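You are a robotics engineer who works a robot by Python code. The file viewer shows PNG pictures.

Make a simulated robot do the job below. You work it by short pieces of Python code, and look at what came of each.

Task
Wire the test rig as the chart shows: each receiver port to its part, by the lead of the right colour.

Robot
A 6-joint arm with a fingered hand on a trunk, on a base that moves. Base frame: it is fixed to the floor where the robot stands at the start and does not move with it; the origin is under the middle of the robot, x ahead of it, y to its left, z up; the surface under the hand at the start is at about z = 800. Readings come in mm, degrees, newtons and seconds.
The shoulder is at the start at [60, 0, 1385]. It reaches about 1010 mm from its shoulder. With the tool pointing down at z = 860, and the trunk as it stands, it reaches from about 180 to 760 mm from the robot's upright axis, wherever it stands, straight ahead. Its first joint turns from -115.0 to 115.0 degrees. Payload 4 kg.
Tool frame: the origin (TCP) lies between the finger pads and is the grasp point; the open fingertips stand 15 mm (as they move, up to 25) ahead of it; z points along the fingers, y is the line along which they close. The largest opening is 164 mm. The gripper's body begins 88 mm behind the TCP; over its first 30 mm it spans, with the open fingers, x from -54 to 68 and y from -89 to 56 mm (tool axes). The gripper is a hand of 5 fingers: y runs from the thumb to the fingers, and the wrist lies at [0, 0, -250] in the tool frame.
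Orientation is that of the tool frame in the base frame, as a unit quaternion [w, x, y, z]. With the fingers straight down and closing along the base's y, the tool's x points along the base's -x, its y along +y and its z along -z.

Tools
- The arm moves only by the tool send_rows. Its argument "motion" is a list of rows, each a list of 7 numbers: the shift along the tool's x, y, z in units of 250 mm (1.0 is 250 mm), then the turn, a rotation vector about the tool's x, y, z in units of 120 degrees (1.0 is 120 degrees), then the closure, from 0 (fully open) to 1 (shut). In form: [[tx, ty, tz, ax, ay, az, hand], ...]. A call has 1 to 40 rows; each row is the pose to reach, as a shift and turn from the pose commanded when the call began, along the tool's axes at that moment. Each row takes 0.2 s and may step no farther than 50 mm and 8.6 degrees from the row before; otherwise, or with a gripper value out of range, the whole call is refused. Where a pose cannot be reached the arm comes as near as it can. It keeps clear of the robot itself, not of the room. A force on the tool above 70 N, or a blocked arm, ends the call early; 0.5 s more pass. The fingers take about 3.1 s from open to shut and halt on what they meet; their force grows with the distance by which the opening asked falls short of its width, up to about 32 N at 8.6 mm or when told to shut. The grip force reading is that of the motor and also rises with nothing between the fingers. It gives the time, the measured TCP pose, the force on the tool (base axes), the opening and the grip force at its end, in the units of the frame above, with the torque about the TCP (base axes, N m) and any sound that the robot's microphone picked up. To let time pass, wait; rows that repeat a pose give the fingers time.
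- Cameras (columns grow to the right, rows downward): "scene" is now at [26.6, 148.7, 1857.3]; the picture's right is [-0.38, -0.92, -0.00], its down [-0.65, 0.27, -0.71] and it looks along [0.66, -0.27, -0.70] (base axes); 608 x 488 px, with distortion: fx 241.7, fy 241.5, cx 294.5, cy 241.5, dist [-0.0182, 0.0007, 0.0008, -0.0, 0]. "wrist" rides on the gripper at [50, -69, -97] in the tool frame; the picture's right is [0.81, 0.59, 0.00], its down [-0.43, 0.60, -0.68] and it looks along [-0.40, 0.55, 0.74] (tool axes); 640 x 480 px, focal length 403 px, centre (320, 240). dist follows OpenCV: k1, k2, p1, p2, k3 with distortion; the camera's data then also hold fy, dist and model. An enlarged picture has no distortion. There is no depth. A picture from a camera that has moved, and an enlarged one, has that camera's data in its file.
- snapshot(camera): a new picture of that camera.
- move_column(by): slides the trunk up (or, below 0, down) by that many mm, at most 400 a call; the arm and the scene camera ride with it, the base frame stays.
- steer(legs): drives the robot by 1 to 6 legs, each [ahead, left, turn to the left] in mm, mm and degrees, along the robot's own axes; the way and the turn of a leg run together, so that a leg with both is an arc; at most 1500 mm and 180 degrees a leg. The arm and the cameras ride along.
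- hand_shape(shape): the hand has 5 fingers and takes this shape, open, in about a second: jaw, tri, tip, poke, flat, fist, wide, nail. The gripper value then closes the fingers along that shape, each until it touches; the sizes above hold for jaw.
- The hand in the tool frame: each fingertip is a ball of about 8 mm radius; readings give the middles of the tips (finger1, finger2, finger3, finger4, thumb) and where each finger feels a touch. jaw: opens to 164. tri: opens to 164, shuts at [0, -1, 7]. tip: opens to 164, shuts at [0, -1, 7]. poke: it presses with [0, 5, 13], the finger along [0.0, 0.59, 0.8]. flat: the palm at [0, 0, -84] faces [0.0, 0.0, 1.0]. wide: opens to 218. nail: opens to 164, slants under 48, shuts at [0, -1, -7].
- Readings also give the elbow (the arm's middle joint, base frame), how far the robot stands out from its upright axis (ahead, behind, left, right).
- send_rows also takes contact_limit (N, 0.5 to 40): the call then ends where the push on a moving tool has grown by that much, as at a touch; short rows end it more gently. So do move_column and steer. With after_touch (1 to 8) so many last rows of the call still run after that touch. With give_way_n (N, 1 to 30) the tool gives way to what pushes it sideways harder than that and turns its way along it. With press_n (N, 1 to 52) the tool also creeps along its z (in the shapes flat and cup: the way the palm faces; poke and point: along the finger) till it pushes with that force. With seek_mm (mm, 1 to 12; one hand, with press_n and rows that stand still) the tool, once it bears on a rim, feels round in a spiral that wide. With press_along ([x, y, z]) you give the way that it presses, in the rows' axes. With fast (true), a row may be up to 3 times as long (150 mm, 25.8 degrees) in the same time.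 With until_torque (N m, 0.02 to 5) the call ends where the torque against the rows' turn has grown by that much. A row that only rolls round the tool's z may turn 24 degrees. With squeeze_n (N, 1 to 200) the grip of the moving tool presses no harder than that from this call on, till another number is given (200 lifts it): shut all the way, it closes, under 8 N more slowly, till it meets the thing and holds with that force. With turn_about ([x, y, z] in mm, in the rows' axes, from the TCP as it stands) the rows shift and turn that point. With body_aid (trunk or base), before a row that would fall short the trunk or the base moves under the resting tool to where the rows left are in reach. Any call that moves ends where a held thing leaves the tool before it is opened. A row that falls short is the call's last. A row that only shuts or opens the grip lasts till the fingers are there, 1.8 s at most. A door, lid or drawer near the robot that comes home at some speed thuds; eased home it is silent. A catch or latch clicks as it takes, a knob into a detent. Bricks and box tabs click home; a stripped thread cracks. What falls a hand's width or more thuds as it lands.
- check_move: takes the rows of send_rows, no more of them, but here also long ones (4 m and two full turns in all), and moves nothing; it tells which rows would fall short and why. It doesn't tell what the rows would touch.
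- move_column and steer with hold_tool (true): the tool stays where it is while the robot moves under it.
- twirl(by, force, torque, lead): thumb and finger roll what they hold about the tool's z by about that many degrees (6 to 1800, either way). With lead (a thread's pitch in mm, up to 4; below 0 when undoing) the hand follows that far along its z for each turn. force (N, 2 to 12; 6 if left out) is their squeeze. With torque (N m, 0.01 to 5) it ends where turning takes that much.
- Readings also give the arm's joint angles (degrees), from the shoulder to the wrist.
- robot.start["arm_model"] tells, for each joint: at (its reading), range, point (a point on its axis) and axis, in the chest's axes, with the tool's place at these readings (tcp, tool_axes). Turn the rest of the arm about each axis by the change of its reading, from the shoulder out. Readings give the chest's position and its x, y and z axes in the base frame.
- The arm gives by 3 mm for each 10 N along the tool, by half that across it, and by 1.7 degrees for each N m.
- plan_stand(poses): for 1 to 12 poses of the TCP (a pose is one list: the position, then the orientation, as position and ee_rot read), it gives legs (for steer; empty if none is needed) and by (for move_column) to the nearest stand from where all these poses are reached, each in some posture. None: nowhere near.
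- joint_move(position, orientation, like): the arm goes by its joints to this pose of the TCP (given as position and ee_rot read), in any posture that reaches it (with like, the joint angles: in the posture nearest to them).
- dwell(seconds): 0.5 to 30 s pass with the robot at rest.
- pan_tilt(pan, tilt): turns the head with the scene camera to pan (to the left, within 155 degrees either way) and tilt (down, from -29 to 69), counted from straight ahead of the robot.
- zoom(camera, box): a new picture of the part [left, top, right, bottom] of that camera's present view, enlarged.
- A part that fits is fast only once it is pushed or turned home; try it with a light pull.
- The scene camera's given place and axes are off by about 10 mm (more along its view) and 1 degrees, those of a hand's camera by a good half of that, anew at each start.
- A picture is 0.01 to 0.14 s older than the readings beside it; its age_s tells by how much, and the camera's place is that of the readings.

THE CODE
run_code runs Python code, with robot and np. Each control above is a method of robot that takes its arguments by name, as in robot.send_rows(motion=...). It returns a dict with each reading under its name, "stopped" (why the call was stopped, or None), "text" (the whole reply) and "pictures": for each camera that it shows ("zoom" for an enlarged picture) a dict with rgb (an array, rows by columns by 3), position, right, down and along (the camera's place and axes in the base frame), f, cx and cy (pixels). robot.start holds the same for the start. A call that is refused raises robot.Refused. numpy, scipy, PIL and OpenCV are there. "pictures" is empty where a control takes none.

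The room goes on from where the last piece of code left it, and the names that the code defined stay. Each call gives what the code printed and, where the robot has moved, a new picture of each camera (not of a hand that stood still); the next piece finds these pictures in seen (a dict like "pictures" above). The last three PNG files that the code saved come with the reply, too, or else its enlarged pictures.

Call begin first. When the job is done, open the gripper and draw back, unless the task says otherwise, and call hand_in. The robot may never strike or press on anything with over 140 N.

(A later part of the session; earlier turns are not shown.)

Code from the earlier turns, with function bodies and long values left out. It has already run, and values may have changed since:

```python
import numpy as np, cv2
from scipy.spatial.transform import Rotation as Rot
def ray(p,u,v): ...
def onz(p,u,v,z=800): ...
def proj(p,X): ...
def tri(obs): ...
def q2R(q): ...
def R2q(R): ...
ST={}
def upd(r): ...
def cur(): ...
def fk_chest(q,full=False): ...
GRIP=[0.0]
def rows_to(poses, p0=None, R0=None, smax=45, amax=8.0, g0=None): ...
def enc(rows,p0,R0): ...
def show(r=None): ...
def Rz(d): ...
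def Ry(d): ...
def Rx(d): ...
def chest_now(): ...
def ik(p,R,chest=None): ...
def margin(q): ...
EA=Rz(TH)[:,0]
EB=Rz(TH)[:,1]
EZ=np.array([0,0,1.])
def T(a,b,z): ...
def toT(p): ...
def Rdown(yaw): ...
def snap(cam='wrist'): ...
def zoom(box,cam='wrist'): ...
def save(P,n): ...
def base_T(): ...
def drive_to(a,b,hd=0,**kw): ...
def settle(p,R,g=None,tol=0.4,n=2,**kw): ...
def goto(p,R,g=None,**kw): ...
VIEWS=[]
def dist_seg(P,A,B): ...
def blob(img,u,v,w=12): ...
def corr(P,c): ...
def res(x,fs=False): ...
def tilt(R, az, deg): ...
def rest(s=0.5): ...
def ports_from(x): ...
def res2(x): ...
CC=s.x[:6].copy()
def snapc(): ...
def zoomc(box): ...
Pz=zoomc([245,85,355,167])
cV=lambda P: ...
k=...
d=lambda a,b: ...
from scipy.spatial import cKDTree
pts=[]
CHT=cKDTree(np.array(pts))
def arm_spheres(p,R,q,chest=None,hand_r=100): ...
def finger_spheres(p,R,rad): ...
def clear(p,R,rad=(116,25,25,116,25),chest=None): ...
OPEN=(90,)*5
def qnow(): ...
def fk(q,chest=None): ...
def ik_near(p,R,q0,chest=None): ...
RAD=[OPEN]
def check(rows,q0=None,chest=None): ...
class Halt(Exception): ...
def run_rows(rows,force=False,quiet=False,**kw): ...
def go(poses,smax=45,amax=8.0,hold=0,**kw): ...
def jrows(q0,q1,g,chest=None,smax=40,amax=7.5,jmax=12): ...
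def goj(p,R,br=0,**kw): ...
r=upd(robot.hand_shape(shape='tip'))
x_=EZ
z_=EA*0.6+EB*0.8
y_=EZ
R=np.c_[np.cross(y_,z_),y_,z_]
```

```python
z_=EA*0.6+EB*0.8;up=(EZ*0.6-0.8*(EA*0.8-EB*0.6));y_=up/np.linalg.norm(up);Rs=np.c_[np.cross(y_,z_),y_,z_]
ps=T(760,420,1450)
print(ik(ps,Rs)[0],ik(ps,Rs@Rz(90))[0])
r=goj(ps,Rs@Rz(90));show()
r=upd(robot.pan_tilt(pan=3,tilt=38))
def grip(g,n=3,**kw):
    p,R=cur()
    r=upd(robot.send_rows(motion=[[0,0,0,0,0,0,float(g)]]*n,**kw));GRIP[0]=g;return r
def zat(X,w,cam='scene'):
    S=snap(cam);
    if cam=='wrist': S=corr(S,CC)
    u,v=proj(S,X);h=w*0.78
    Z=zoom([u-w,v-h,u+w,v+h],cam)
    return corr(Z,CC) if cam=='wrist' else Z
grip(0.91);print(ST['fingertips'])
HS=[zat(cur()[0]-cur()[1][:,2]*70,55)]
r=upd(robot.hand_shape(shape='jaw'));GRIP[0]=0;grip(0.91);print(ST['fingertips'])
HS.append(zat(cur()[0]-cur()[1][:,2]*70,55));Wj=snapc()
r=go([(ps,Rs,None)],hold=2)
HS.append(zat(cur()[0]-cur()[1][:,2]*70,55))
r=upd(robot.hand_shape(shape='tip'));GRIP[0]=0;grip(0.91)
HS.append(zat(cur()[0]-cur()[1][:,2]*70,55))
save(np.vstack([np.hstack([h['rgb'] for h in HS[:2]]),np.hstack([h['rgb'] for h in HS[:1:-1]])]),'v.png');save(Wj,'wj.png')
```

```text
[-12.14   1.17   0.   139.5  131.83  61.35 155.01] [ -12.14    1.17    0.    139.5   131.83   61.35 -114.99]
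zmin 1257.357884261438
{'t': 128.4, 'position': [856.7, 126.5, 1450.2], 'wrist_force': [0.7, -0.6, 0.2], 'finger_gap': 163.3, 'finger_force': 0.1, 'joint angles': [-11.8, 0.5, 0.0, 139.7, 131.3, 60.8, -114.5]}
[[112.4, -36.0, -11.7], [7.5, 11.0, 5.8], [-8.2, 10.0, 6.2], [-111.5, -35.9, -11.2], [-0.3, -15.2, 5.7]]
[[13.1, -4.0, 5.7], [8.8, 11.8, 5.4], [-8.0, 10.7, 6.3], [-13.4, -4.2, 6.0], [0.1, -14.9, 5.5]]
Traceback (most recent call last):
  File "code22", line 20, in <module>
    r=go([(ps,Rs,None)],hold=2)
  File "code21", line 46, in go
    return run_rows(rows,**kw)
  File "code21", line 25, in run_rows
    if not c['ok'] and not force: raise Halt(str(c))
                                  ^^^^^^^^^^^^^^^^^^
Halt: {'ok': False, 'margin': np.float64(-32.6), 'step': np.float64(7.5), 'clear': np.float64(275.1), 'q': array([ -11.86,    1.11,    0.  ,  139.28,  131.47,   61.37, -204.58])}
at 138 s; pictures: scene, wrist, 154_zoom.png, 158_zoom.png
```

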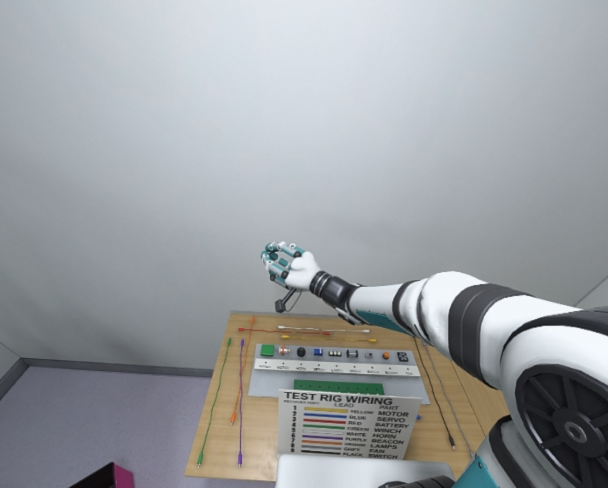

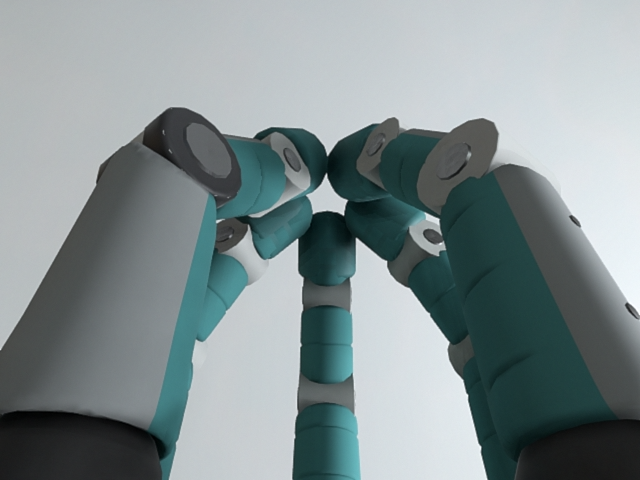

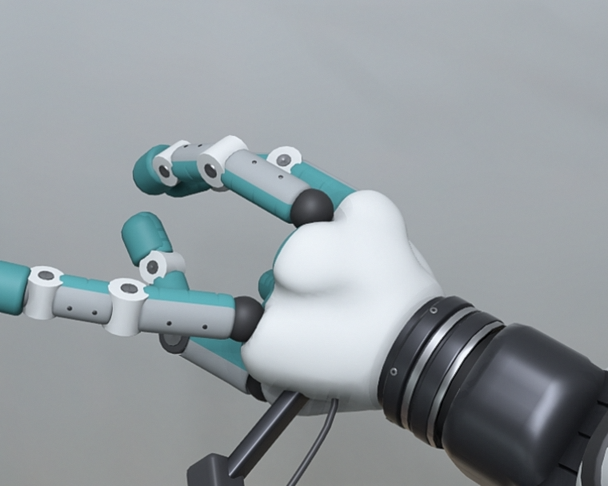

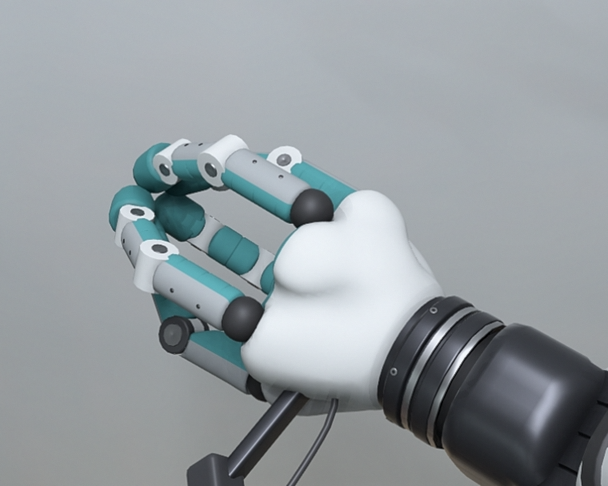

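```python
# wrist camera in the tool frame (averaged over all views, with the correction)
ps_=[];Rs_=[]
for v in VIEWS:
    c=corr(v,CC);p,R=v['tcp'];ps_.append(R.T@(c['position']-p));Rs_.append(R.T@np.c_[c['right'],c['down'],c['along']])
CP=np.mean(ps_,0);CR=Rot.from_matrix(Rs_).mean().as_matrix();print(CP,np.std(ps_,0));print(CR)
CT=dict(position=CP,right=CR[:,0],down=CR[:,1],along=CR[:,2],f=403.,cx=320.,cy=240.)
for t_ in ST['fingertips']: print(t_,proj(CT,t_))
def onplane(P,u,v,n,d):
    o,r_=ray(P,u,v);return o+r_*(d-o@n)/(r_@n)
e=Rz(54)[:,0];n=Rz(54-90)[:,0]
for nm,(u,v),off in [('tip dist',(432,235),8),('tip mid',(513,328),9),('nail dist',(450,251),8),('nail mid',(540,339),9),('tipc',(372,205),0)]:
    X=onplane(CT,u,v,n,off);print(nm,X@e,X[2])
Hs=HS[0];p,R=Hs['tcp']
im=Hs['rgb'].copy()
for pt in [[7.5,11,5.8],[112.4,-36,-11.7],[0,0,-84],[0,0,-135],[0,0,-180]]:
    print(pt,proj(Hs,p+R@pt))
print(np.linalg.norm(Hs['position']-p)/Hs['f'])
```

```text
[ 46.82 -66.01 -98.77] [1.09 0.94 0.83]
[[ 0.81 -0.42 -0.41]
 [ 0.59  0.59  0.55]
 [ 0.01 -0.68  0.73]]
[13.1, -4.0, 5.7] [352.82 173.61]
[8.8, 11.8, 5.4] [367.69 212.92]
[-8.0, 10.7, 6.3] [324.7  230.88]
[-13.4, -4.2, 6.0] [285.73 211.43]
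[0.1, -14.9, 5.5] [297.67 170.37]
tip dist 31.56165657032687 -7.716358628249708
tip mid 47.61188618253798 -38.448327496345144
nail dist 36.40622912048687 -13.090072197883117
nail mid 55.082226160496404 -40.138160590479586
tipc 16.836145845883088 10.720017810431798
[7.5, 11, 5.8] [183.92 153.99]
[112.4, -36, -11.7] [ 22.51 253.21]
[0, 0, -84] [326.79 256.45]
[0, 0, -135] [417.56 307.97]
[0, 0, -180] [504.73 357.44]
0.48910178805464843
at 138 s; pictures: none, as the robot has not moved
```

```python
def finger_spheres(p,R,rad):
    S=[]
    for az,r_ in zip((-18,54,126,198,-90),rad):
        e=np.array([np.cos(np.radians(az)),np.sin(np.radians(az)),0])
        if r_>100: ch=[(117,-10),(100,-25),(75,-50),(45,-84)]
        elif r_>60: ch=[(r_,7),(r_-6,-14),(r_-22,-44),(45,-84)]
        else: ch=[(r_,7),(r_+16,-9),(48+(r_-14)*0.4,-38),(45,-84)]
        ch=np.array(ch,float)
        for i in range(3):
            for s_ in (0,0.5):
                a=ch[i]+(ch[i+1]-ch[i])*s_;S.append((p+R@(e*a[0]+[0,0,a[1]]),8+i+s_))
    return S
r2g=lambda r:(90-r)/82
r=upd(robot.hand_shape(shape='tip'));GRIP[0]=0;grip(r2g(31));RAD[0]=(116,31,31,116,31);print(ST['fingertips'])
r=goj(T(700,-150,1200),Rdown(0));show()
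def Rpick(az,th):  # az: table azimuth in which the pin points
    return tilt(Rdown(az+180),az,th)
def tcp_for(X,R,loc): return np.array(X,float)-R@np.array(loc,float)
PIN_L=np.array([0,19.3,6.3])
Rp=Rpick(180,38);X=T(539.5,-228.8,808)
pp=tcp_for(X+[0,0,30],Rp,[0,25,6.5])
print(ik(pp,Rp),clear(pp,Rp))
r=go([(pp+[0,0,150],Rp,None)]);r=goto(pp,Rp);rest();show()
r=upd(robot.pan_tilt(pan=-40,tilt=60))
```

```text
[[111.0, -35.9, -9.3], [18.5, 25.3, 5.9], [-18.0, 24.3, 6.4], [-113.2, -36.1, -11.6], [0.5, -30.7, 6.1]]
zmin 1200.3213395679406
{'t': 147.9, 'position': [607.4, -383.8, 1194.8], 'wrist_force': [0.5, -0.7, 0.1], 'finger_gap': 46.6, 'finger_force': 0.0, 'joint angles': [35.6, 25.0, 0.0, 107.0, 0.7, 47.9, -36.3]}
[array([ 43.91,  79.15,   0.  ,  78.25, -30.82,  56.12, -18.67]), array([ 43.91,  79.15,   0.  ,  78.25, 149.18, -56.12, 161.33])] 73.80706171493897
{'t': 153.3, 'position': [410.0, -398.7, 858.9], 'wrist_force': [0.6, 0.7, -0.9], 'finger_gap': 46.6, 'finger_force': 0.1, 'joint angles': [44.1, 78.7, 0.0, 79.0, -31.2, 55.7, -18.5]}
at 155 s; pictures: scene, wrist
```

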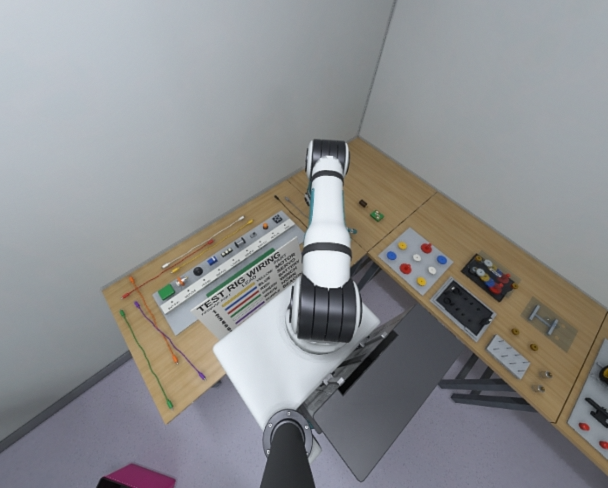

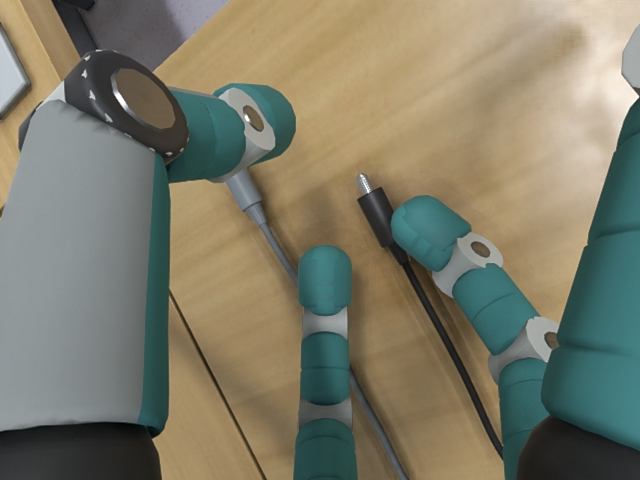

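```python
from scipy.optimize import minimize
def projN(P,X):
    d=np.asarray(X,float)-P['position'];z=d@P['along']
    return np.stack([P['cx']+P['f']*(d@P['right'])/z,P['cy']+P.get('fy',P['f'])*(d@P['down'])/z],-1)-0.5
RB=6.0;LB=24.0;LP=9.6;RP=2.7
def plug_contour(P,F,d):
    # returns pairs of 3D points (on contour, just outside) and weights
    v=F-P['position'];v=v/np.linalg.norm(v)
    n=np.cross(d,v);n/=np.linalg.norm(n);m=np.cross(n,d)   # m: away from the camera
    if m@v<0:m=-m
    pts=[];out=[];w=[];kind=[]
    for sg in (1,-1):
        for s in np.linspace(-LB+1.5,-0.5,14): pts.append(F+d*s+n*sg*RB);out.append(n*sg);w.append(1);kind.append(0)
        for s in np.linspace(-LB-9,-LB-4,3): pts.append(F+d*s+n*sg*(3.7-(-LB-s)*0.11));out.append(n*sg);w.append(0.5);kind.append(1)
        for s in np.linspace(4.5,7.0,3): pts.append(F+d*s+n*sg*RP);out.append(n*sg);w.append(0.5);kind.append(2)
    front_vis=d@v<0
    mm=-m if not front_vis else m   # silhouette half of the front rim
    mf=m if not front_vis else -m
    for a in np.radians([-70,-55,-40,40,55,70]):
        e=np.cos(a)*(-m)+np.sin(a)*n
        pts.append(F+e*RB);out.append(d);w.append(1.0);kind.append(3)
    for a in np.radians([-20,0,20]):
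        e=np.cos(a)*(-m)+np.sin(a)*n
        pts.append(F+e*RB);out.append(d);w.append(1.0);kind.append(3)
    return np.array(pts),np.array(out),np.array(w),np.array(kind)
def draw_plug(P,F,d,im=None,col=(255,0,255)):
    im=P['rgb'].copy() if im is None else im
    pts,_,_,_=plug_contour(P,F,d)
    for u,v in projN(P,np.vstack([pts,F+d*LP])):
        if abs(u)<5000 and abs(v)<5000: cv2.circle(im,(int(round(u)),int(round(v))),2,col,-1)
    return im
def prep(P,sig):
    lab=cv2.cvtColor(P['rgb'],cv2.COLOR_RGB2LAB).astype(np.float32)
    return cv2.GaussianBlur(lab,(0,0),sig)
def samp(I,uv):
    return cv2.remap(I,uv[None,:,0].astype(np.float32),uv[None,:,1].astype(np.float32),cv2.INTER_LINEAR,borderMode=cv2.BORDER_REPLICATE)[0]
def escore(P,I,F,d,dl,sat=40):
    pts,out,w,kind=plug_contour(P,F,d)
    a=samp(I,projN(P,pts+out*dl));b=samp(I,projN(P,pts-out*dl))
    g=np.linalg.norm((a-b)*[0.7,1.5,1.5],axis=1)
    return (w*g/(g+sat)).sum()/w.sum()
def fit_generic(Ps,mk,x0,steps,levels=(1.6,0.8,0.35),nrand=150,seed=0):
    rng=np.random.default_rng(seed);x0=np.array(x0,float);steps=np.array(steps,float)
    cands=[x0]
    for li,dl in enumerate(levels):
        Is=[]
        for P in Ps:
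            sc=P['f']/np.linalg.norm(mk(x0)[0]-P['position']);Is.append(prep(P,max(0.8,dl*sc*0.6)))
        f=lambda x:-np.mean([escore(P,I,*mk(x),dl) for P,I in zip(Ps,Is)])
        if li==0:
            C=[x0]+[x0+steps*rng.uniform(-1,1,len(x0)) for _ in range(nrand)]
            cands=sorted(C,key=f)[:4]
        rs=[minimize(f,c,method='Nelder-Mead',options=dict(initial_simplex=np.vstack([c,c+np.diag(steps*0.15*dl)]),xatol=0.03,fatol=1e-4,maxfev=250)) for c in cands]
        rs.sort(key=lambda r:r.fun);cands=[r.x for r in rs[:2]]
    return rs[0].x,-rs[0].fun
ZT=800.0
def mk_table(x,z=None):
    return T(x[0],x[1],(ZT+RB) if z is None else z),Rz(x[2])@EA
Zp=zat(T(530,-229,806),55,'wrist')
x,sc=fit_generic([Zp],mk_table,[520,-228.8,180],[5,5,8]);print(x,sc)
x1,sc=fit_generic([Pz],mk_table,[520,-228.8,180],[5,5,8]);print(x1,sc)
x2,sc=fit_generic([Pz,Zp],lambda x:mk_table(x,x[3]),[520,-228.8,180,806],[3,3,5,3]);print(x2,sc)
save(np.hstack([draw_plug(Zp,*mk_table(x)),draw_plug(Pz,*mk_table(x1))]),'v.png')
```

```text
[ 520.98 -228.47  177.74] 0.33360835849668946
[ 519.91 -230.4   180.13] 0.30436886170526395
[ 520.86 -228.71  178.96  805.97] 0.28105965361128915
at 155 s; pictures: v.png
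```

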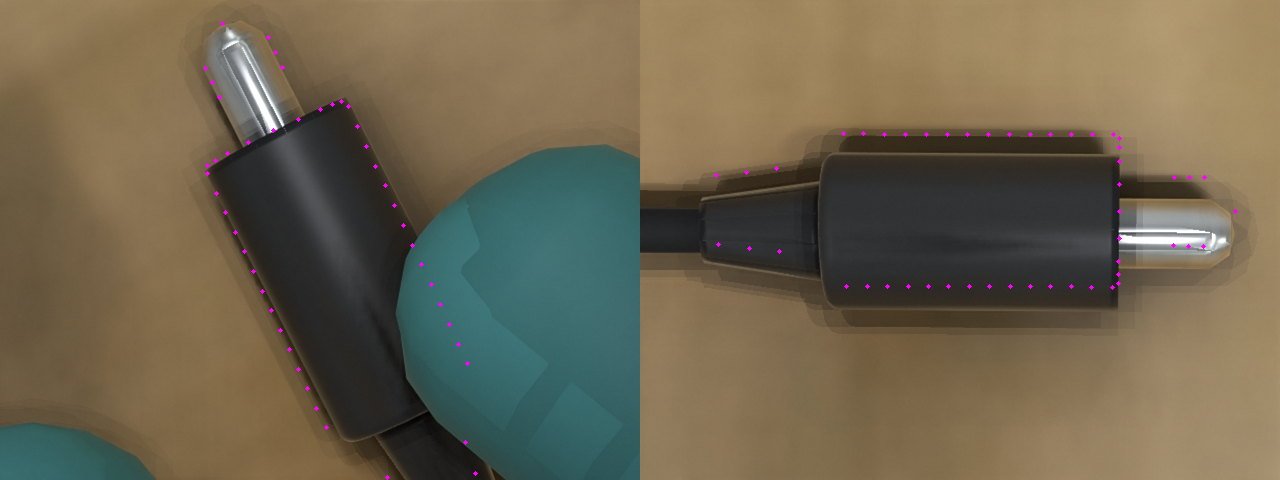

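```python
loc=lambda r:np.array([0,0.809*r,6.3])
X=T(539.5,-228.6,808)
r=goto(tcp_for(X+[0,0,6],Rp,loc(31)),Rp);show()
r=go([(tcp_for(X+[0,0,-5],Rp,loc(31)),Rp,None)],smax=1.5,contact_limit=2);print(r['text'])
p,R=cur();print([toT(p+R@np.array(t_)) for t_ in ST['fingertips']])
```

```text
{'t': 157.2, 'position': [409.6, -397.9, 835.6], 'wrist_force': [0.3, 0.0, 1.1], 'finger_gap': 46.6, 'finger_force': 0.1, 'joint angles': [44.0, 82.6, 0.0, 75.3, -31.1, 55.8, -18.5]}
stop: stopped in row 6: the force on the tool changed by as much as was asked; the commanded pose now lies on the row's line, as far along as the tool got
t: 158.8
position: [410.5, -398.2, 829.1]
ee_rot: [-0.265, 0.778, 0.539, -0.185]
wrist_force: [0.3, 0.1, 0.1]
torque: [0.03, -0.03, 0.01]
finger_gap: 46.6
finger_force: 0.0
shape: tip
fingertips: [[111.0, -35.9, -9.3], [17.7, 25.3, 6.6], [-18.9, 24.6, 5.9], [-113.2, -36.1, -11.6], [-0.4, -30.6, 7.4]]
touch: [-, [17.5, 32.6, 11.5], -, -, -]
joint angles: [44.0, 83.2, 0.0, 74.8, -31.2, 55.3, -18.2]
elbow: [471.9, -278.9, 1389.3]
joints allow a turn about the tool's z of: [190.0, -150.0]
trunk travel left (down, up): [-913.0, 77.0]
robot x, y, heading: [266.1, 62.2, -20.3]
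stands out: [514.0, 319.0, 308.0, 504.0]
chest position: [264.0, 59.4, 1385.2]
chest axes: [[0.9376, -0.3478, -0.0014], [0.3478, 0.9376, 0.0009], [0.001, -0.0013, 1.0]]
head pan, tilt: [-40.1, 59.9]
stopped in row 6: the force on the tool changed by as much as was asked; the commanded pose now lies on the row's line, as far along as the tool got
[array([ 501.3 , -118.15,  858.17]), array([ 539.94, -211.58,  808.37]), array([ 539.8 , -248.17,  809.43]), array([ 502.43, -342.34,  860.6 ]), array([ 495.22, -229.58,  841.96])]
at 159 s; pictures: scene, wrist
```

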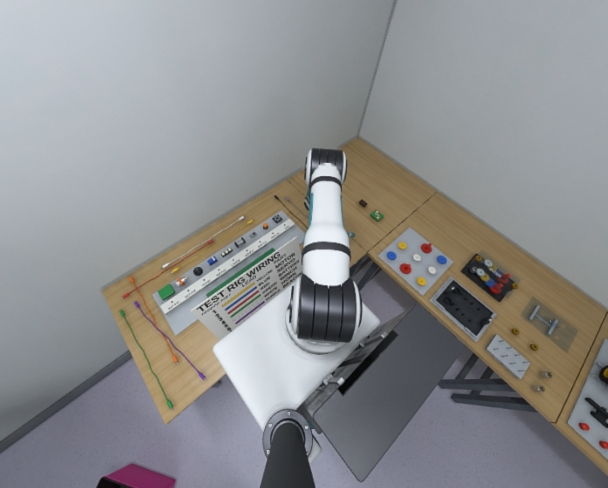

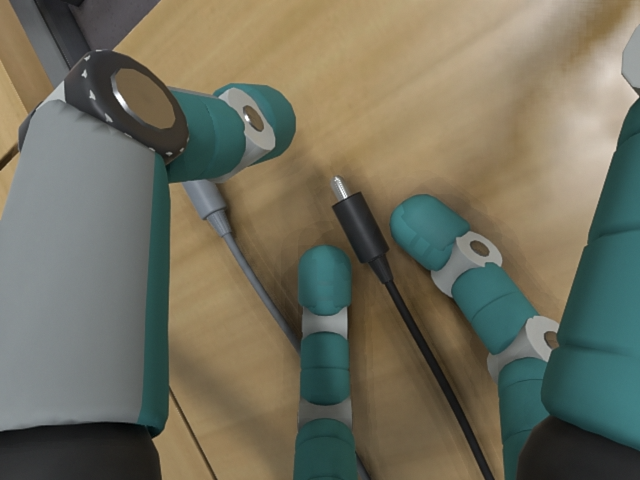

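```python
X=T(539.5,-228.6,808.8)
rows=[(tcp_for(X,Rp,loc(max(r_,23))),Rp,r2g(r_)) for r_ in np.arange(30,18.9,-1)]
rows+=[rows[-1]]*3
r=run_rows(rows,squeeze_n=10);print(r['text'])
p,R=cur();print([toT(p+R@np.array(t_)) for t_ in ST['fingertips']])
```

```text
t: 163.0
position: [414.6, -399.0, 824.9]
ee_rot: [-0.265, 0.778, 0.539, -0.185]
wrist_force: [0.8, 1.2, 1.3]
mean force: [0.04, -0.04, 0.4]
torque: [-0.03, -0.03, 0.0]
finger_gap: 20.0
finger_force: 0.1
shape: tip
fingertips: [[109.8, -35.9, -7.3], [12.0, 17.1, 7.7], [-12.2, 16.2, 8.4], [-113.2, -36.1, -11.6], [-0.7, -19.2, 6.6]]
touch: [-, [6.1, 18.1, 9.4], [-5.2, 18.4, 9.0], -, -]
joint angles: [43.6, 84.1, 0.0, 73.4, -30.8, 55.9, -18.4]
elbow: [473.0, -281.5, 1380.0]
joints allow a turn about the tool's z of: [190.0, -150.0]
trunk travel left (down, up): [-913.0, 77.0]
robot x, y, heading: [266.1, 62.3, -20.3]
stands out: [519.0, 319.0, 308.0, 504.0]
chest position: [263.9, 59.6, 1385.3]
chest axes: [[0.9376, -0.3478, -0.0012], [0.3478, 0.9376, 0.0008], [0.0009, -0.0012, 1.0]]
head pan, tilt: [-40.1, 59.9]
[array([ 504.19, -118.66,  852.39]), array([ 536.9 , -216.58,  808.32]), array([ 535.75, -240.78,  808.37]), array([ 506.55, -341.66,  856.4 ]), array([ 508.85, -229.21,  831.42])]
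at 163 s; pictures: scene, wrist
```

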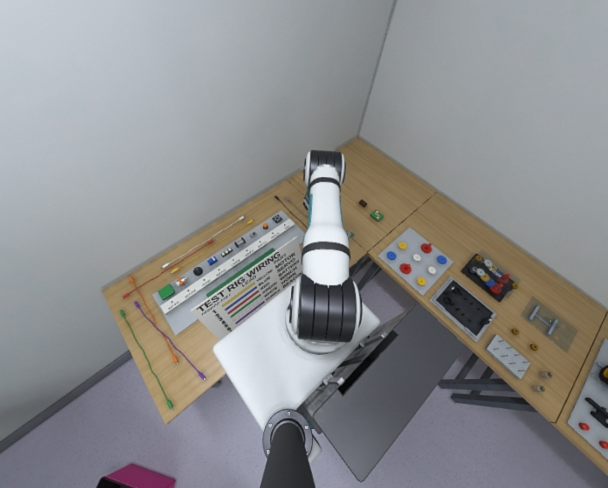

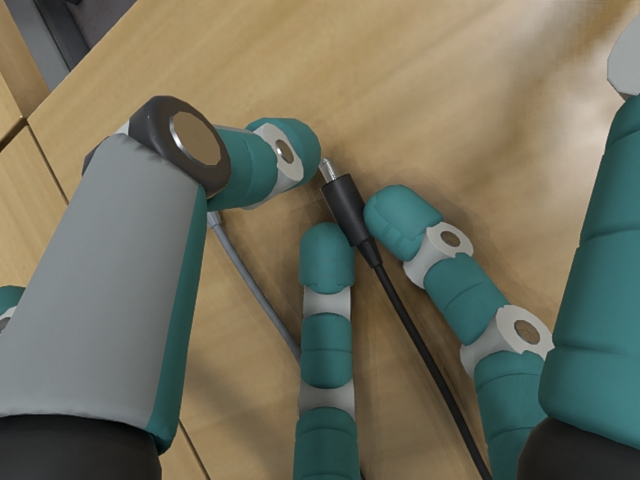

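```python
def tz(box=(270,130,430,290)):
    Z=zoom(box);p,R=cur()
    Q=dict(Z);Q.update(position=CP,right=CR[:,0],down=CR[:,1],along=CR[:,2]);return Q
Za=tz()
x,sc=fit_generic([corr(zoom((270,130,430,290)),CC)],mk_table,[518,-228.8,180],[5,3,8]);print(x,sc)
r=grip(r2g(15),n=4);print(r['finger_force'],r['fingertips'],r.get('touch'),r['mean force'])
Zb=tz()
p,R=cur()
r=go([(p+[0,0,25],R,None)],smax=5,hold=3);print(r['finger_force'],r['fingertips'],r.get('touch'),r['mean force'])
Zc=tz()
save(np.hstack([Za['rgb'],Zb['rgb'],Zc['rgb']]),'v.png')
```

```text
[ 517.83 -226.86  179.14] 0.30256409603527207
0.1 [[112.3, -36.6, -9.8], [12.8, 14.1, 7.8], [-11.7, 13.8, 7.8], [-106.2, -34.7, -5.2], [-0.4, -15.8, 7.2]] [None, [6.2, 15.9, 8.7], [-5.9, 15.6, 10.5], None, None] [-0.04, -0.06, 0.01]
0.1 [[112.3, -36.6, -9.8], [10.6, 12.3, 7.2], [-9.5, 12.6, 7.4], [-105.6, -33.5, -4.9], [-0.4, -15.8, 7.2]] [None, [7.0, 14.5, 9.2], [-6.4, 13.7, 9.3], None, None] [0.0, 0.25, 0.11]
at 168 s; pictures: scene, wrist, v.png
```

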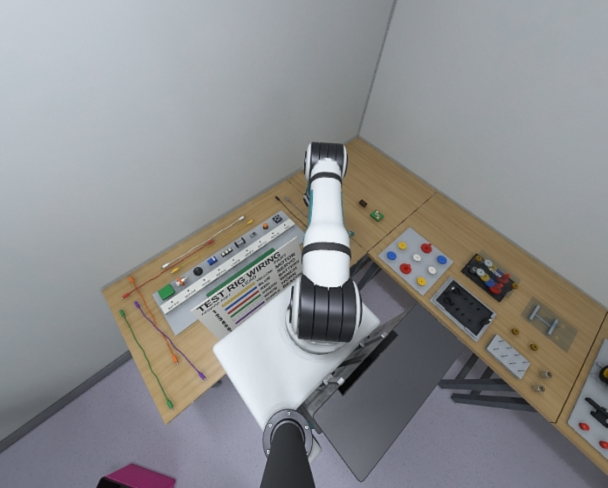

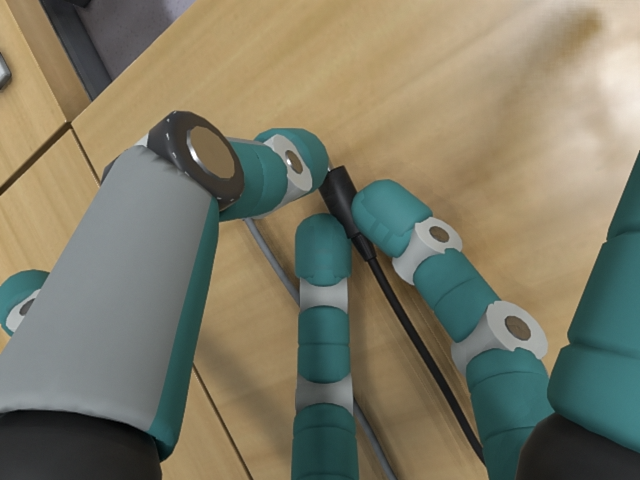

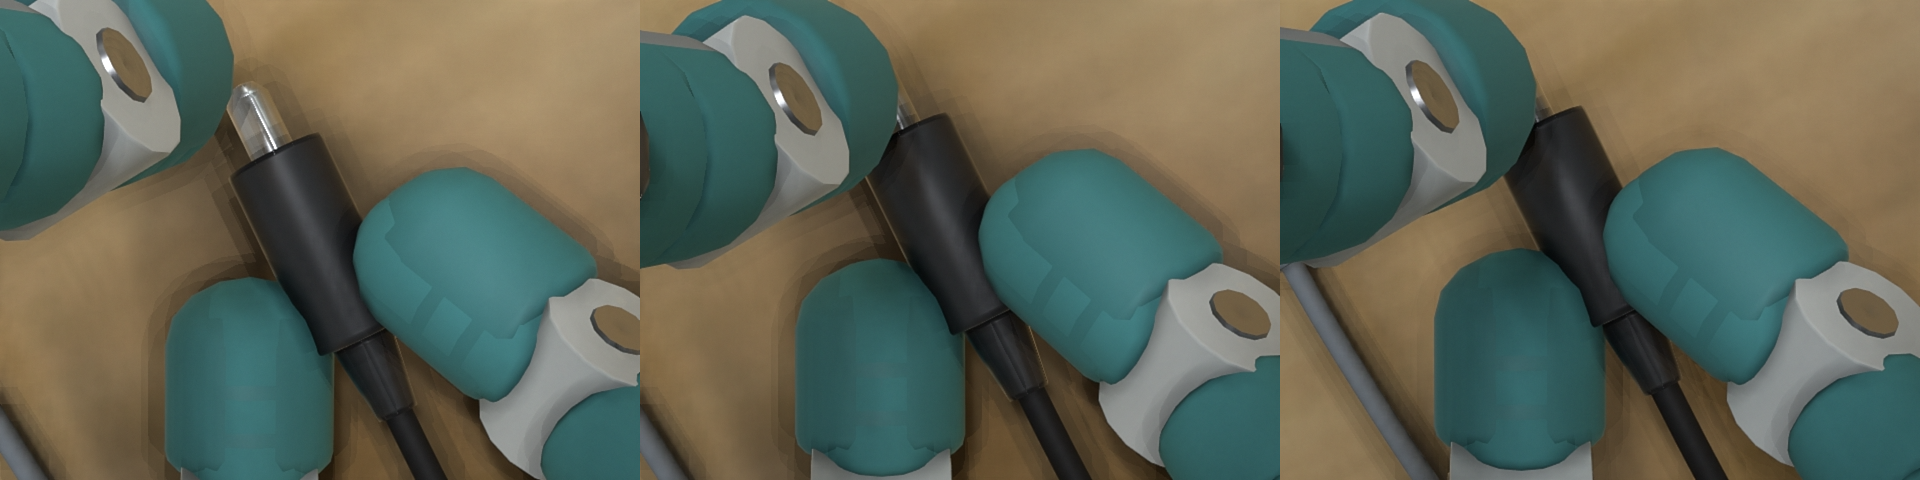

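```python
ZP=824.7
c=cV(VIEWS[12])
for n,(u,v) in dict(recR_back=(280,178),recR_front=(195,177),stripR_back=(392,421),stripR_front=(345,421)).items(): print(n,toT(onz(c,u,v,ZP)))
c=cV(VIEWS[15])
for n,(u,v) in dict(recL_back=(369,942-480),recL_front=(446,944-480),strip_back=(252,100),strip_front=(321,100)).items(): print(n,toT(onz(c,u,v,ZP)))
c=cV(VIEWS[7])
for n,(u,v) in dict(stripL_front=((1733-1440)*k,33*k),stripL_back=((1784-1440)*k,50*k)).items(): print(n,toT(onz(c,u,v,ZP)))
c=cV(VIEWS[12])
for n,(u,v) in dict(boardRF=(202,417),boardRB=(490,420)).items(): print(n,toT(onz(c,u,v,804)))
RAD[0]=(116,20,20,116,15)
LOC=np.array([0,14,8.])
R0=Rdown(0)
r=go([(tcp_for(T(600,-215,880),Rp,LOC),Rp,None),(tcp_for(T(690,-170,900),R0,LOC),R0,None)],smax=15,amax=4,hold=3)
print(r['finger_force'],r['fingertips'],r.get('touch'),r['mean force'])
r=upd(robot.pan_tilt(pan=-35,tilt=55))
Zs=zat(cur()[0]-[0,0,30],35);Zw=tz((250,110,440,255))
```

```text
recR_back [709.8  -16.36 824.7 ]
recR_front [654.74 -16.45 824.7 ]
stripR_back [ 788.56 -184.22  824.7 ]
stripR_front [ 755.53 -184.82  824.7 ]
recL_back [708.2  338.09 824.7 ]
recL_front [653.37 338.67 824.7 ]
strip_back [788.15  89.78 824.7 ]
strip_front [744.71  89.51 824.7 ]
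Traceback (most recent call last):
  File "code29", line 8, in <module>
    for n,(u,v) in dict(stripL_front=((1733-1440)*k,33*k),stripL_back=((1784-1440)*k,50*k)).items(): print(n,toT(onz(c,u,v,ZP)))
                                                                                                                 ~~~^^^^^^^^^^
  File "code2", line 15, in onz
    o,d=ray(p,u,v); return o+d*(z-o[2])/d[2]
        ~~~^^^^^^^
  File "code2", line 8, in ray
    x=(u-p['cx'])/p['f']; y=(v-p['cy'])/fy
       ~^~~~~~~~
TypeError: unsupported operand type(s) for -: 'str' and 'float'
at 168 s; pictures: none, as the robot has not moved
```

```python
c=cV(VIEWS[7])
for n,(u,v) in dict(stripL_front=((1733-1440)*4/3,33*4/3),stripL_back=((1784-1440)*4/3,50*4/3)).items(): print(n,toT(onz(c,u,v,ZP)))
c=cV(VIEWS[12])
for n,(u,v) in dict(boardRF=(202,417),boardRB=(490,420)).items(): print(n,toT(onz(c,u,v,804)))
RAD[0]=(116,20,20,116,15)
LOC=np.array([0,14,8.])
R0=Rdown(0)
r=go([(tcp_for(T(600,-215,880),Rp,LOC),Rp,None),(tcp_for(T(690,-170,900),R0,LOC),R0,None)],smax=15,amax=4,hold=3)
print(r['finger_force'],r['fingertips'],r.get('touch'),r['mean force'])
r=upd(robot.pan_tilt(pan=-35,tilt=55))
Zs=zat(cur()[0]-[0,0,30],35);Zw=tz((250,110,440,255))
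```

```text
stripL_front [742.93 507.23 824.7 ]
stripL_back [780.63 512.04 824.7 ]
boardRF [ 648.22 -196.5   804.  ]
boardRB [ 866.56 -195.    804.  ]
0.0 [[112.3, -36.6, -9.8], [9.9, 12.9, 7.1], [-9.5, 12.6, 7.4], [-105.6, -33.5, -4.9], [-0.4, -15.8, 7.2]] [None, [5.3, 13.9, 10.5], [-4.9, 14.0, 10.2], None, None] [0.03, -0.09, 0.12]
at 173 s; pictures: scene, wrist, 190_zoom.png, 191_zoom.png
```

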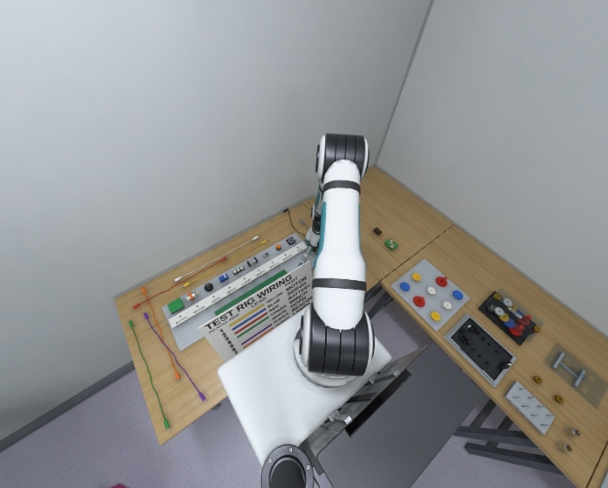

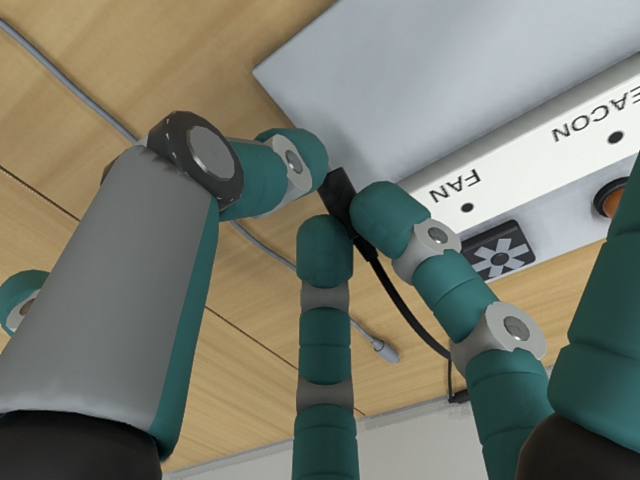

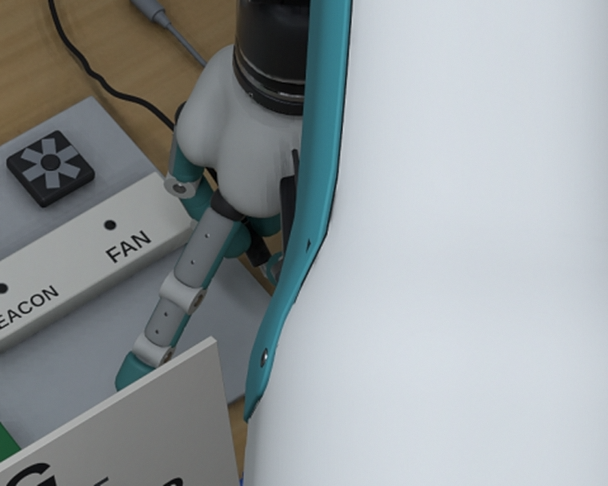

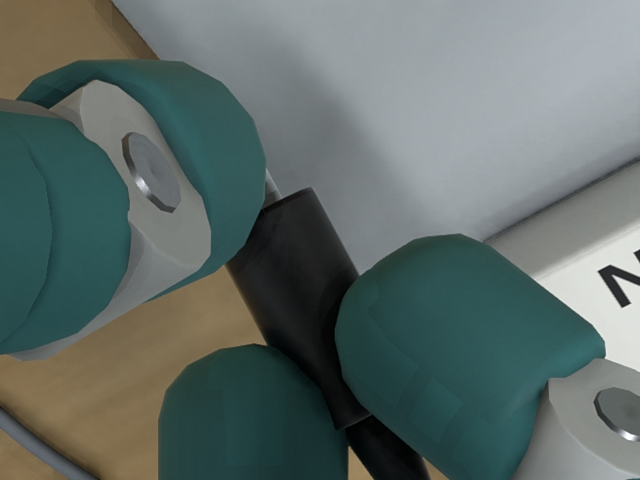

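```python
def mk_hand(x):
    # x: face y, face z, alpha (pin toward -y positive), x offset fixed 0
    al=np.radians(x[2]);return np.array([0,x[0],x[1]]),np.array([0,-np.sin(al),np.cos(al)])
def hand_fit(Z,al0,Lf0=19,pin=(14,9.5),steps=(3,3,12)):
    a=np.radians(al0)
    x,sc=fit_generic([Z],mk_hand,[pin[0]-Lf0*np.sin(a),pin[1]+Lf0*np.cos(a),al0],steps,nrand=300)
    F,d=mk_hand(x);pn=np.array([0,*pin]);Lf=(F-pn)@d;off=np.cross(d,F-pn)[0]
    return x,sc,Lf,off
ims=[]
for Z_,a0 in ((Zc,52),(Zw,55)):
    x,sc,Lf,off=hand_fit(Z_,a0);print(x,sc,Lf,off);ims.append(draw_plug(Z_,*mk_hand(x)))
save(np.hstack(ims),'v.png')
W=snapc();print(toT(onz(W,460,397,806)),toT(onz(W,385,350,806)),toT(onz(W,300,427,800)),toT(onz(W,450,402,800)))
```

```text
[ 2.27 24.49 50.39] 0.28091556699152664 18.596809464370185 -4.073561690896966
[ 1.17 22.44 54.54] 0.2897329372610237 17.96005129097175 -3.1003392945937973
[1030.38 -247.57  806.  ] [ 905.69 -267.63  806.  ] [1008.41 -445.36  800.  ] [1048.07 -265.07  800.  ]
at 173 s; pictures: v.png
```

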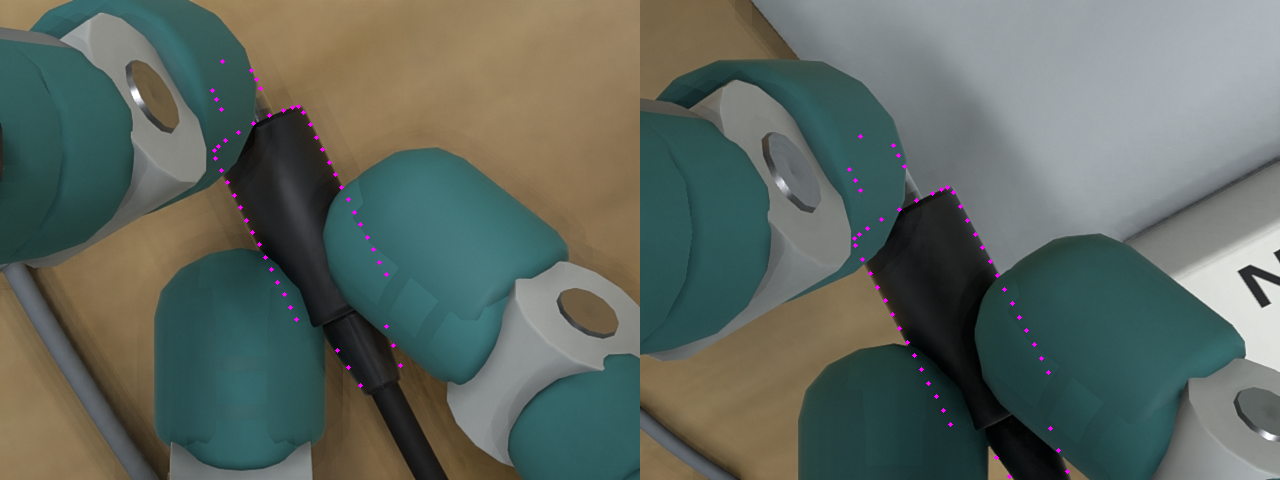

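```python
r=go([(tcp_for(T(550,-180,880),R0,LOC),R0,None)],smax=12,hold=2)
Cl=np.array([0,-4.5,26.5])
r=go([(tcp_for(T(660,-120,870),R0,Cl),R0,None),(tcp_for(T(717,10,860),R0,Cl),R0,None)],smax=12,hold=2)
r=goto(tcp_for(T(717,10,830),R0,Cl),R0);show()
Z1=tz((250,110,440,255));x,sc,Lf,off=hand_fit(Z1,55,18,(15.8,12));print(x,sc,Lf,off)
save(draw_plug(Z1,*mk_hand(x)),'v.png')
```

```text
{'t': 184.9, 'position': [678.7, -243.2, 856.1], 'wrist_force': [1.0, -0.3, 0.0], 'finger_gap': 14.0, 'finger_force': 0.1, 'joint angles': [17.9, 65.6, 0.0, 102.8, 0.3, 11.5, -18.0]}
[-3.01 18.36 85.38] 0.20514110657457285 19.26455703346722 -4.825190438487624
at 185 s; pictures: scene, wrist, v.png
```

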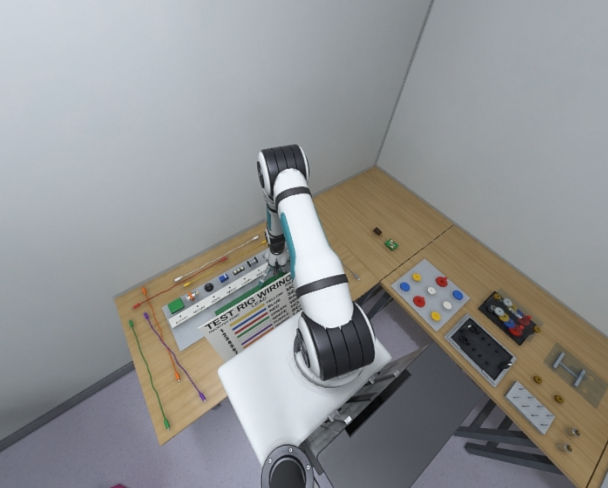

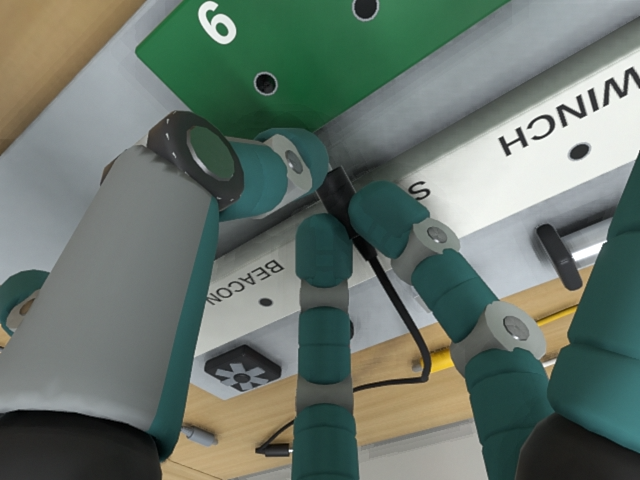

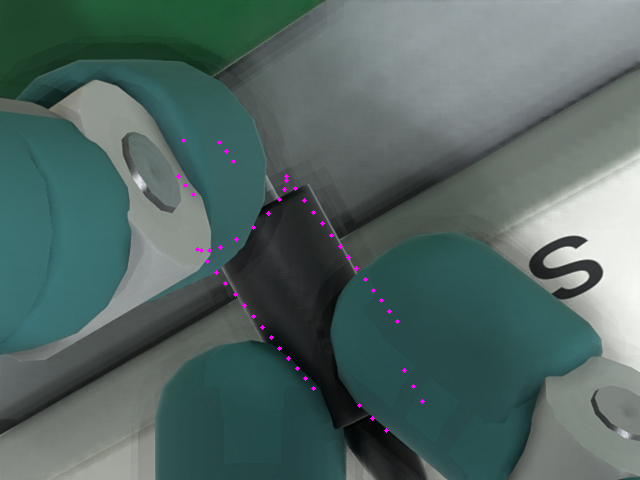

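```python
PV=np.array([0,15.8,12.]);L=25.
def arc_rows(Cw,az,R,a0,a1,L,PV,step=4):
    d=Rz(az)@EA
    return [(tcp_for(Cw-d*L*np.sin(np.radians(a))+EZ*L*np.cos(np.radians(a)),R,PV),R,GRIP[0]) for a in np.linspace(a0,a1,int(abs(a0-a1)/step)+2)]
Cw=T(712.3,10,820.5)
rows=arc_rows(Cw+EA*4,180,R0,57,57,L,PV)[:1]
r=go([rows[0]],smax=2,contact_limit=3);show()
rows=arc_rows(Cw,180,R0,57,28,L,PV)
r=go([rows[0]],smax=2,contact_limit=4);show()
r=run_rows(rows+[rows[-1]]*2,contact_limit=6);print(r['text'])
Z2=tz((250,110,440,255))
```

```text
{'t': 186.4, 'position': [680.1, -242.8, 846.0], 'wrist_force': [0.6, 0.5, 0.2], 'finger_gap': 14.0, 'finger_force': 0.1, 'joint angles': [17.9, 67.1, 0.0, 101.8, 0.3, 11.1, -18.0]}
{'t': 187.6, 'position': [676.6, -242.6, 846.0], 'wrist_force': [4.1, -1.4, 0.9], 'finger_gap': 13.6, 'finger_force': 0.0, 'joint angles': [18.1, 66.9, 0.0, 102.5, 0.6, 10.2, -18.5]}
t: 190.3
position: [664.9, -238.5, 853.4]
ee_rot: [-0.002, 0.822, 0.57, 0.001]
wrist_force: [1.2, 0.5, 0.5]
mean force: [-0.31, -0.27, 0.09]
torque: [0.0, 0.0, 0.01]
finger_gap: 15.5
finger_force: 0.1
shape: tip
fingertips: [[112.3, -36.6, -9.8], [7.7, 13.3, 7.0], [-9.4, 12.7, 6.0], [-105.6, -33.5, -4.9], [-0.1, -15.4, 5.9]]
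joint angles: [18.5, 65.2, 0.0, 105.2, 1.3, 9.7, -19.6]
elbow: [581.0, -170.4, 1498.1]
joints allow a turn about the tool's z of: [190.0, -150.0]
trunk travel left (down, up): [-913.0, 77.0]
robot x, y, heading: [266.1, 62.3, -20.3]
stands out: [537.0, 319.0, 308.0, 308.0]
chest position: [263.7, 59.9, 1384.1]
chest axes: [[0.9376, -0.3478, -0.0017], [0.3478, 0.9376, -0.0001], [0.0017, -0.0005, 1.0]]
head pan, tilt: [-35.1, 55.1]
at 190 s; pictures: scene, wrist, 204_zoom.png
```

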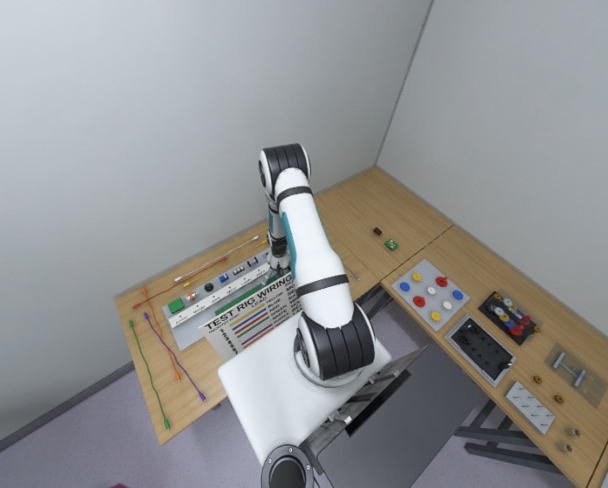

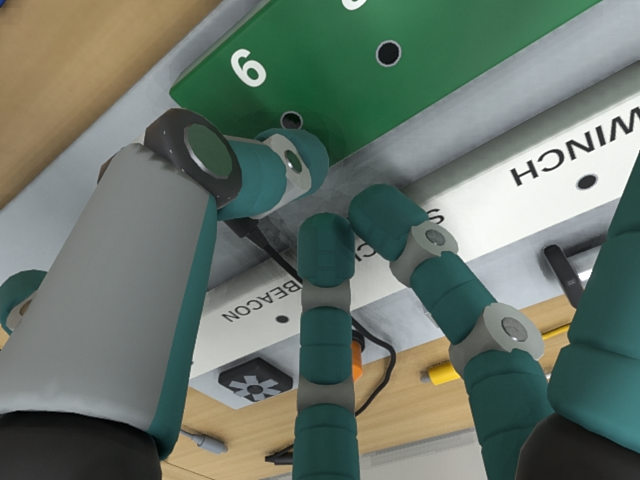

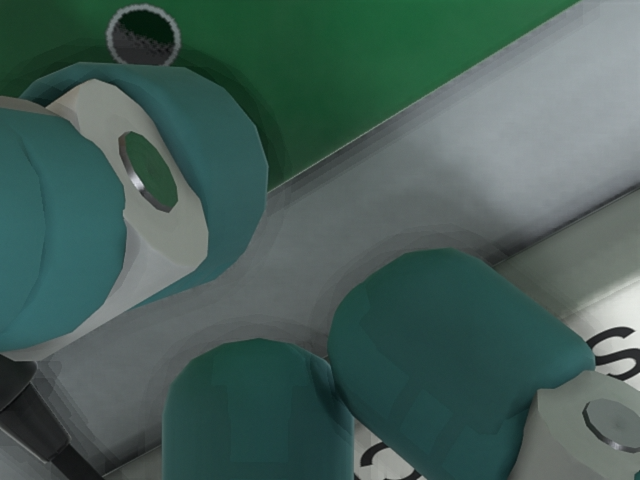

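```python
p,R=cur()
r=go([(p+[0,0,70],R,r2g(31))],hold=2);RAD[0]=(116,31,31,116,31)
r=go([(T(740,-60,960),tilt(Rdown(-54),90,30),0)],hold=3);RAD[0]=(116,90,90,116,90);rest()
W=snapc()
Z=zat(T(720,-30,810),90,'wrist')
```

```text
at 199 s; pictures: scene, wrist, 211_zoom.png
```

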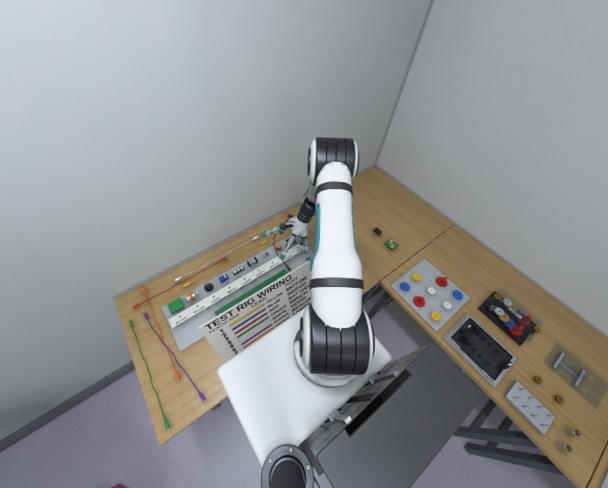

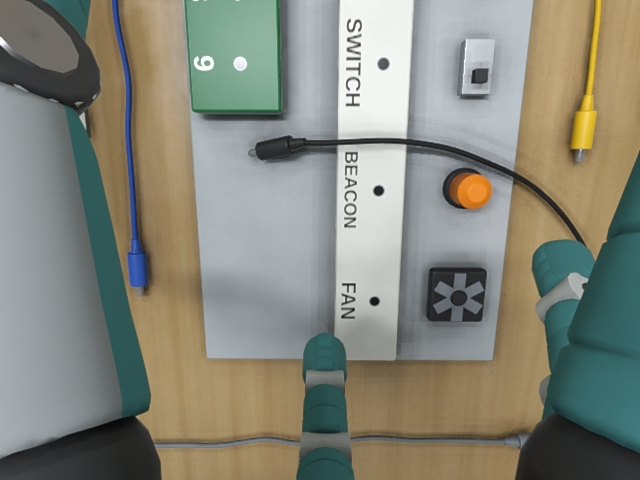

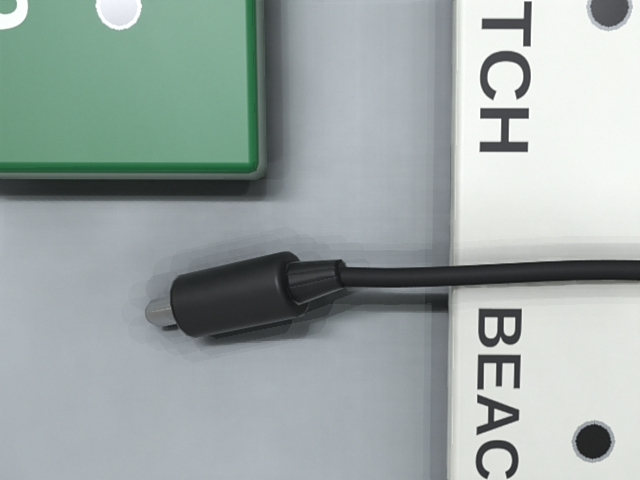

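```python
Za=Z
r=goto(T(700,-70,880),Rdown(80),r2g(45));RAD[0]=(116,45,45,116,45);rest()
Zb=zat(T(705,-45,815),50,'wrist')
def mk_free(x):
    d=Rz(x[3])@EA*np.cos(np.radians(x[4]))-EZ*np.sin(np.radians(x[4]))
    return T(*x[:3]),d
print(toT(onz(Za,172,305,812)),toT(onz(Za,345,272,824)))
save(np.hstack([Za['rgb'],Zb['rgb']]),'v.png')
```

```text
[691.24 -42.43 812.  ] [725.25 -36.03 824.  ]
at 206 s; pictures: scene, wrist, v.png
```

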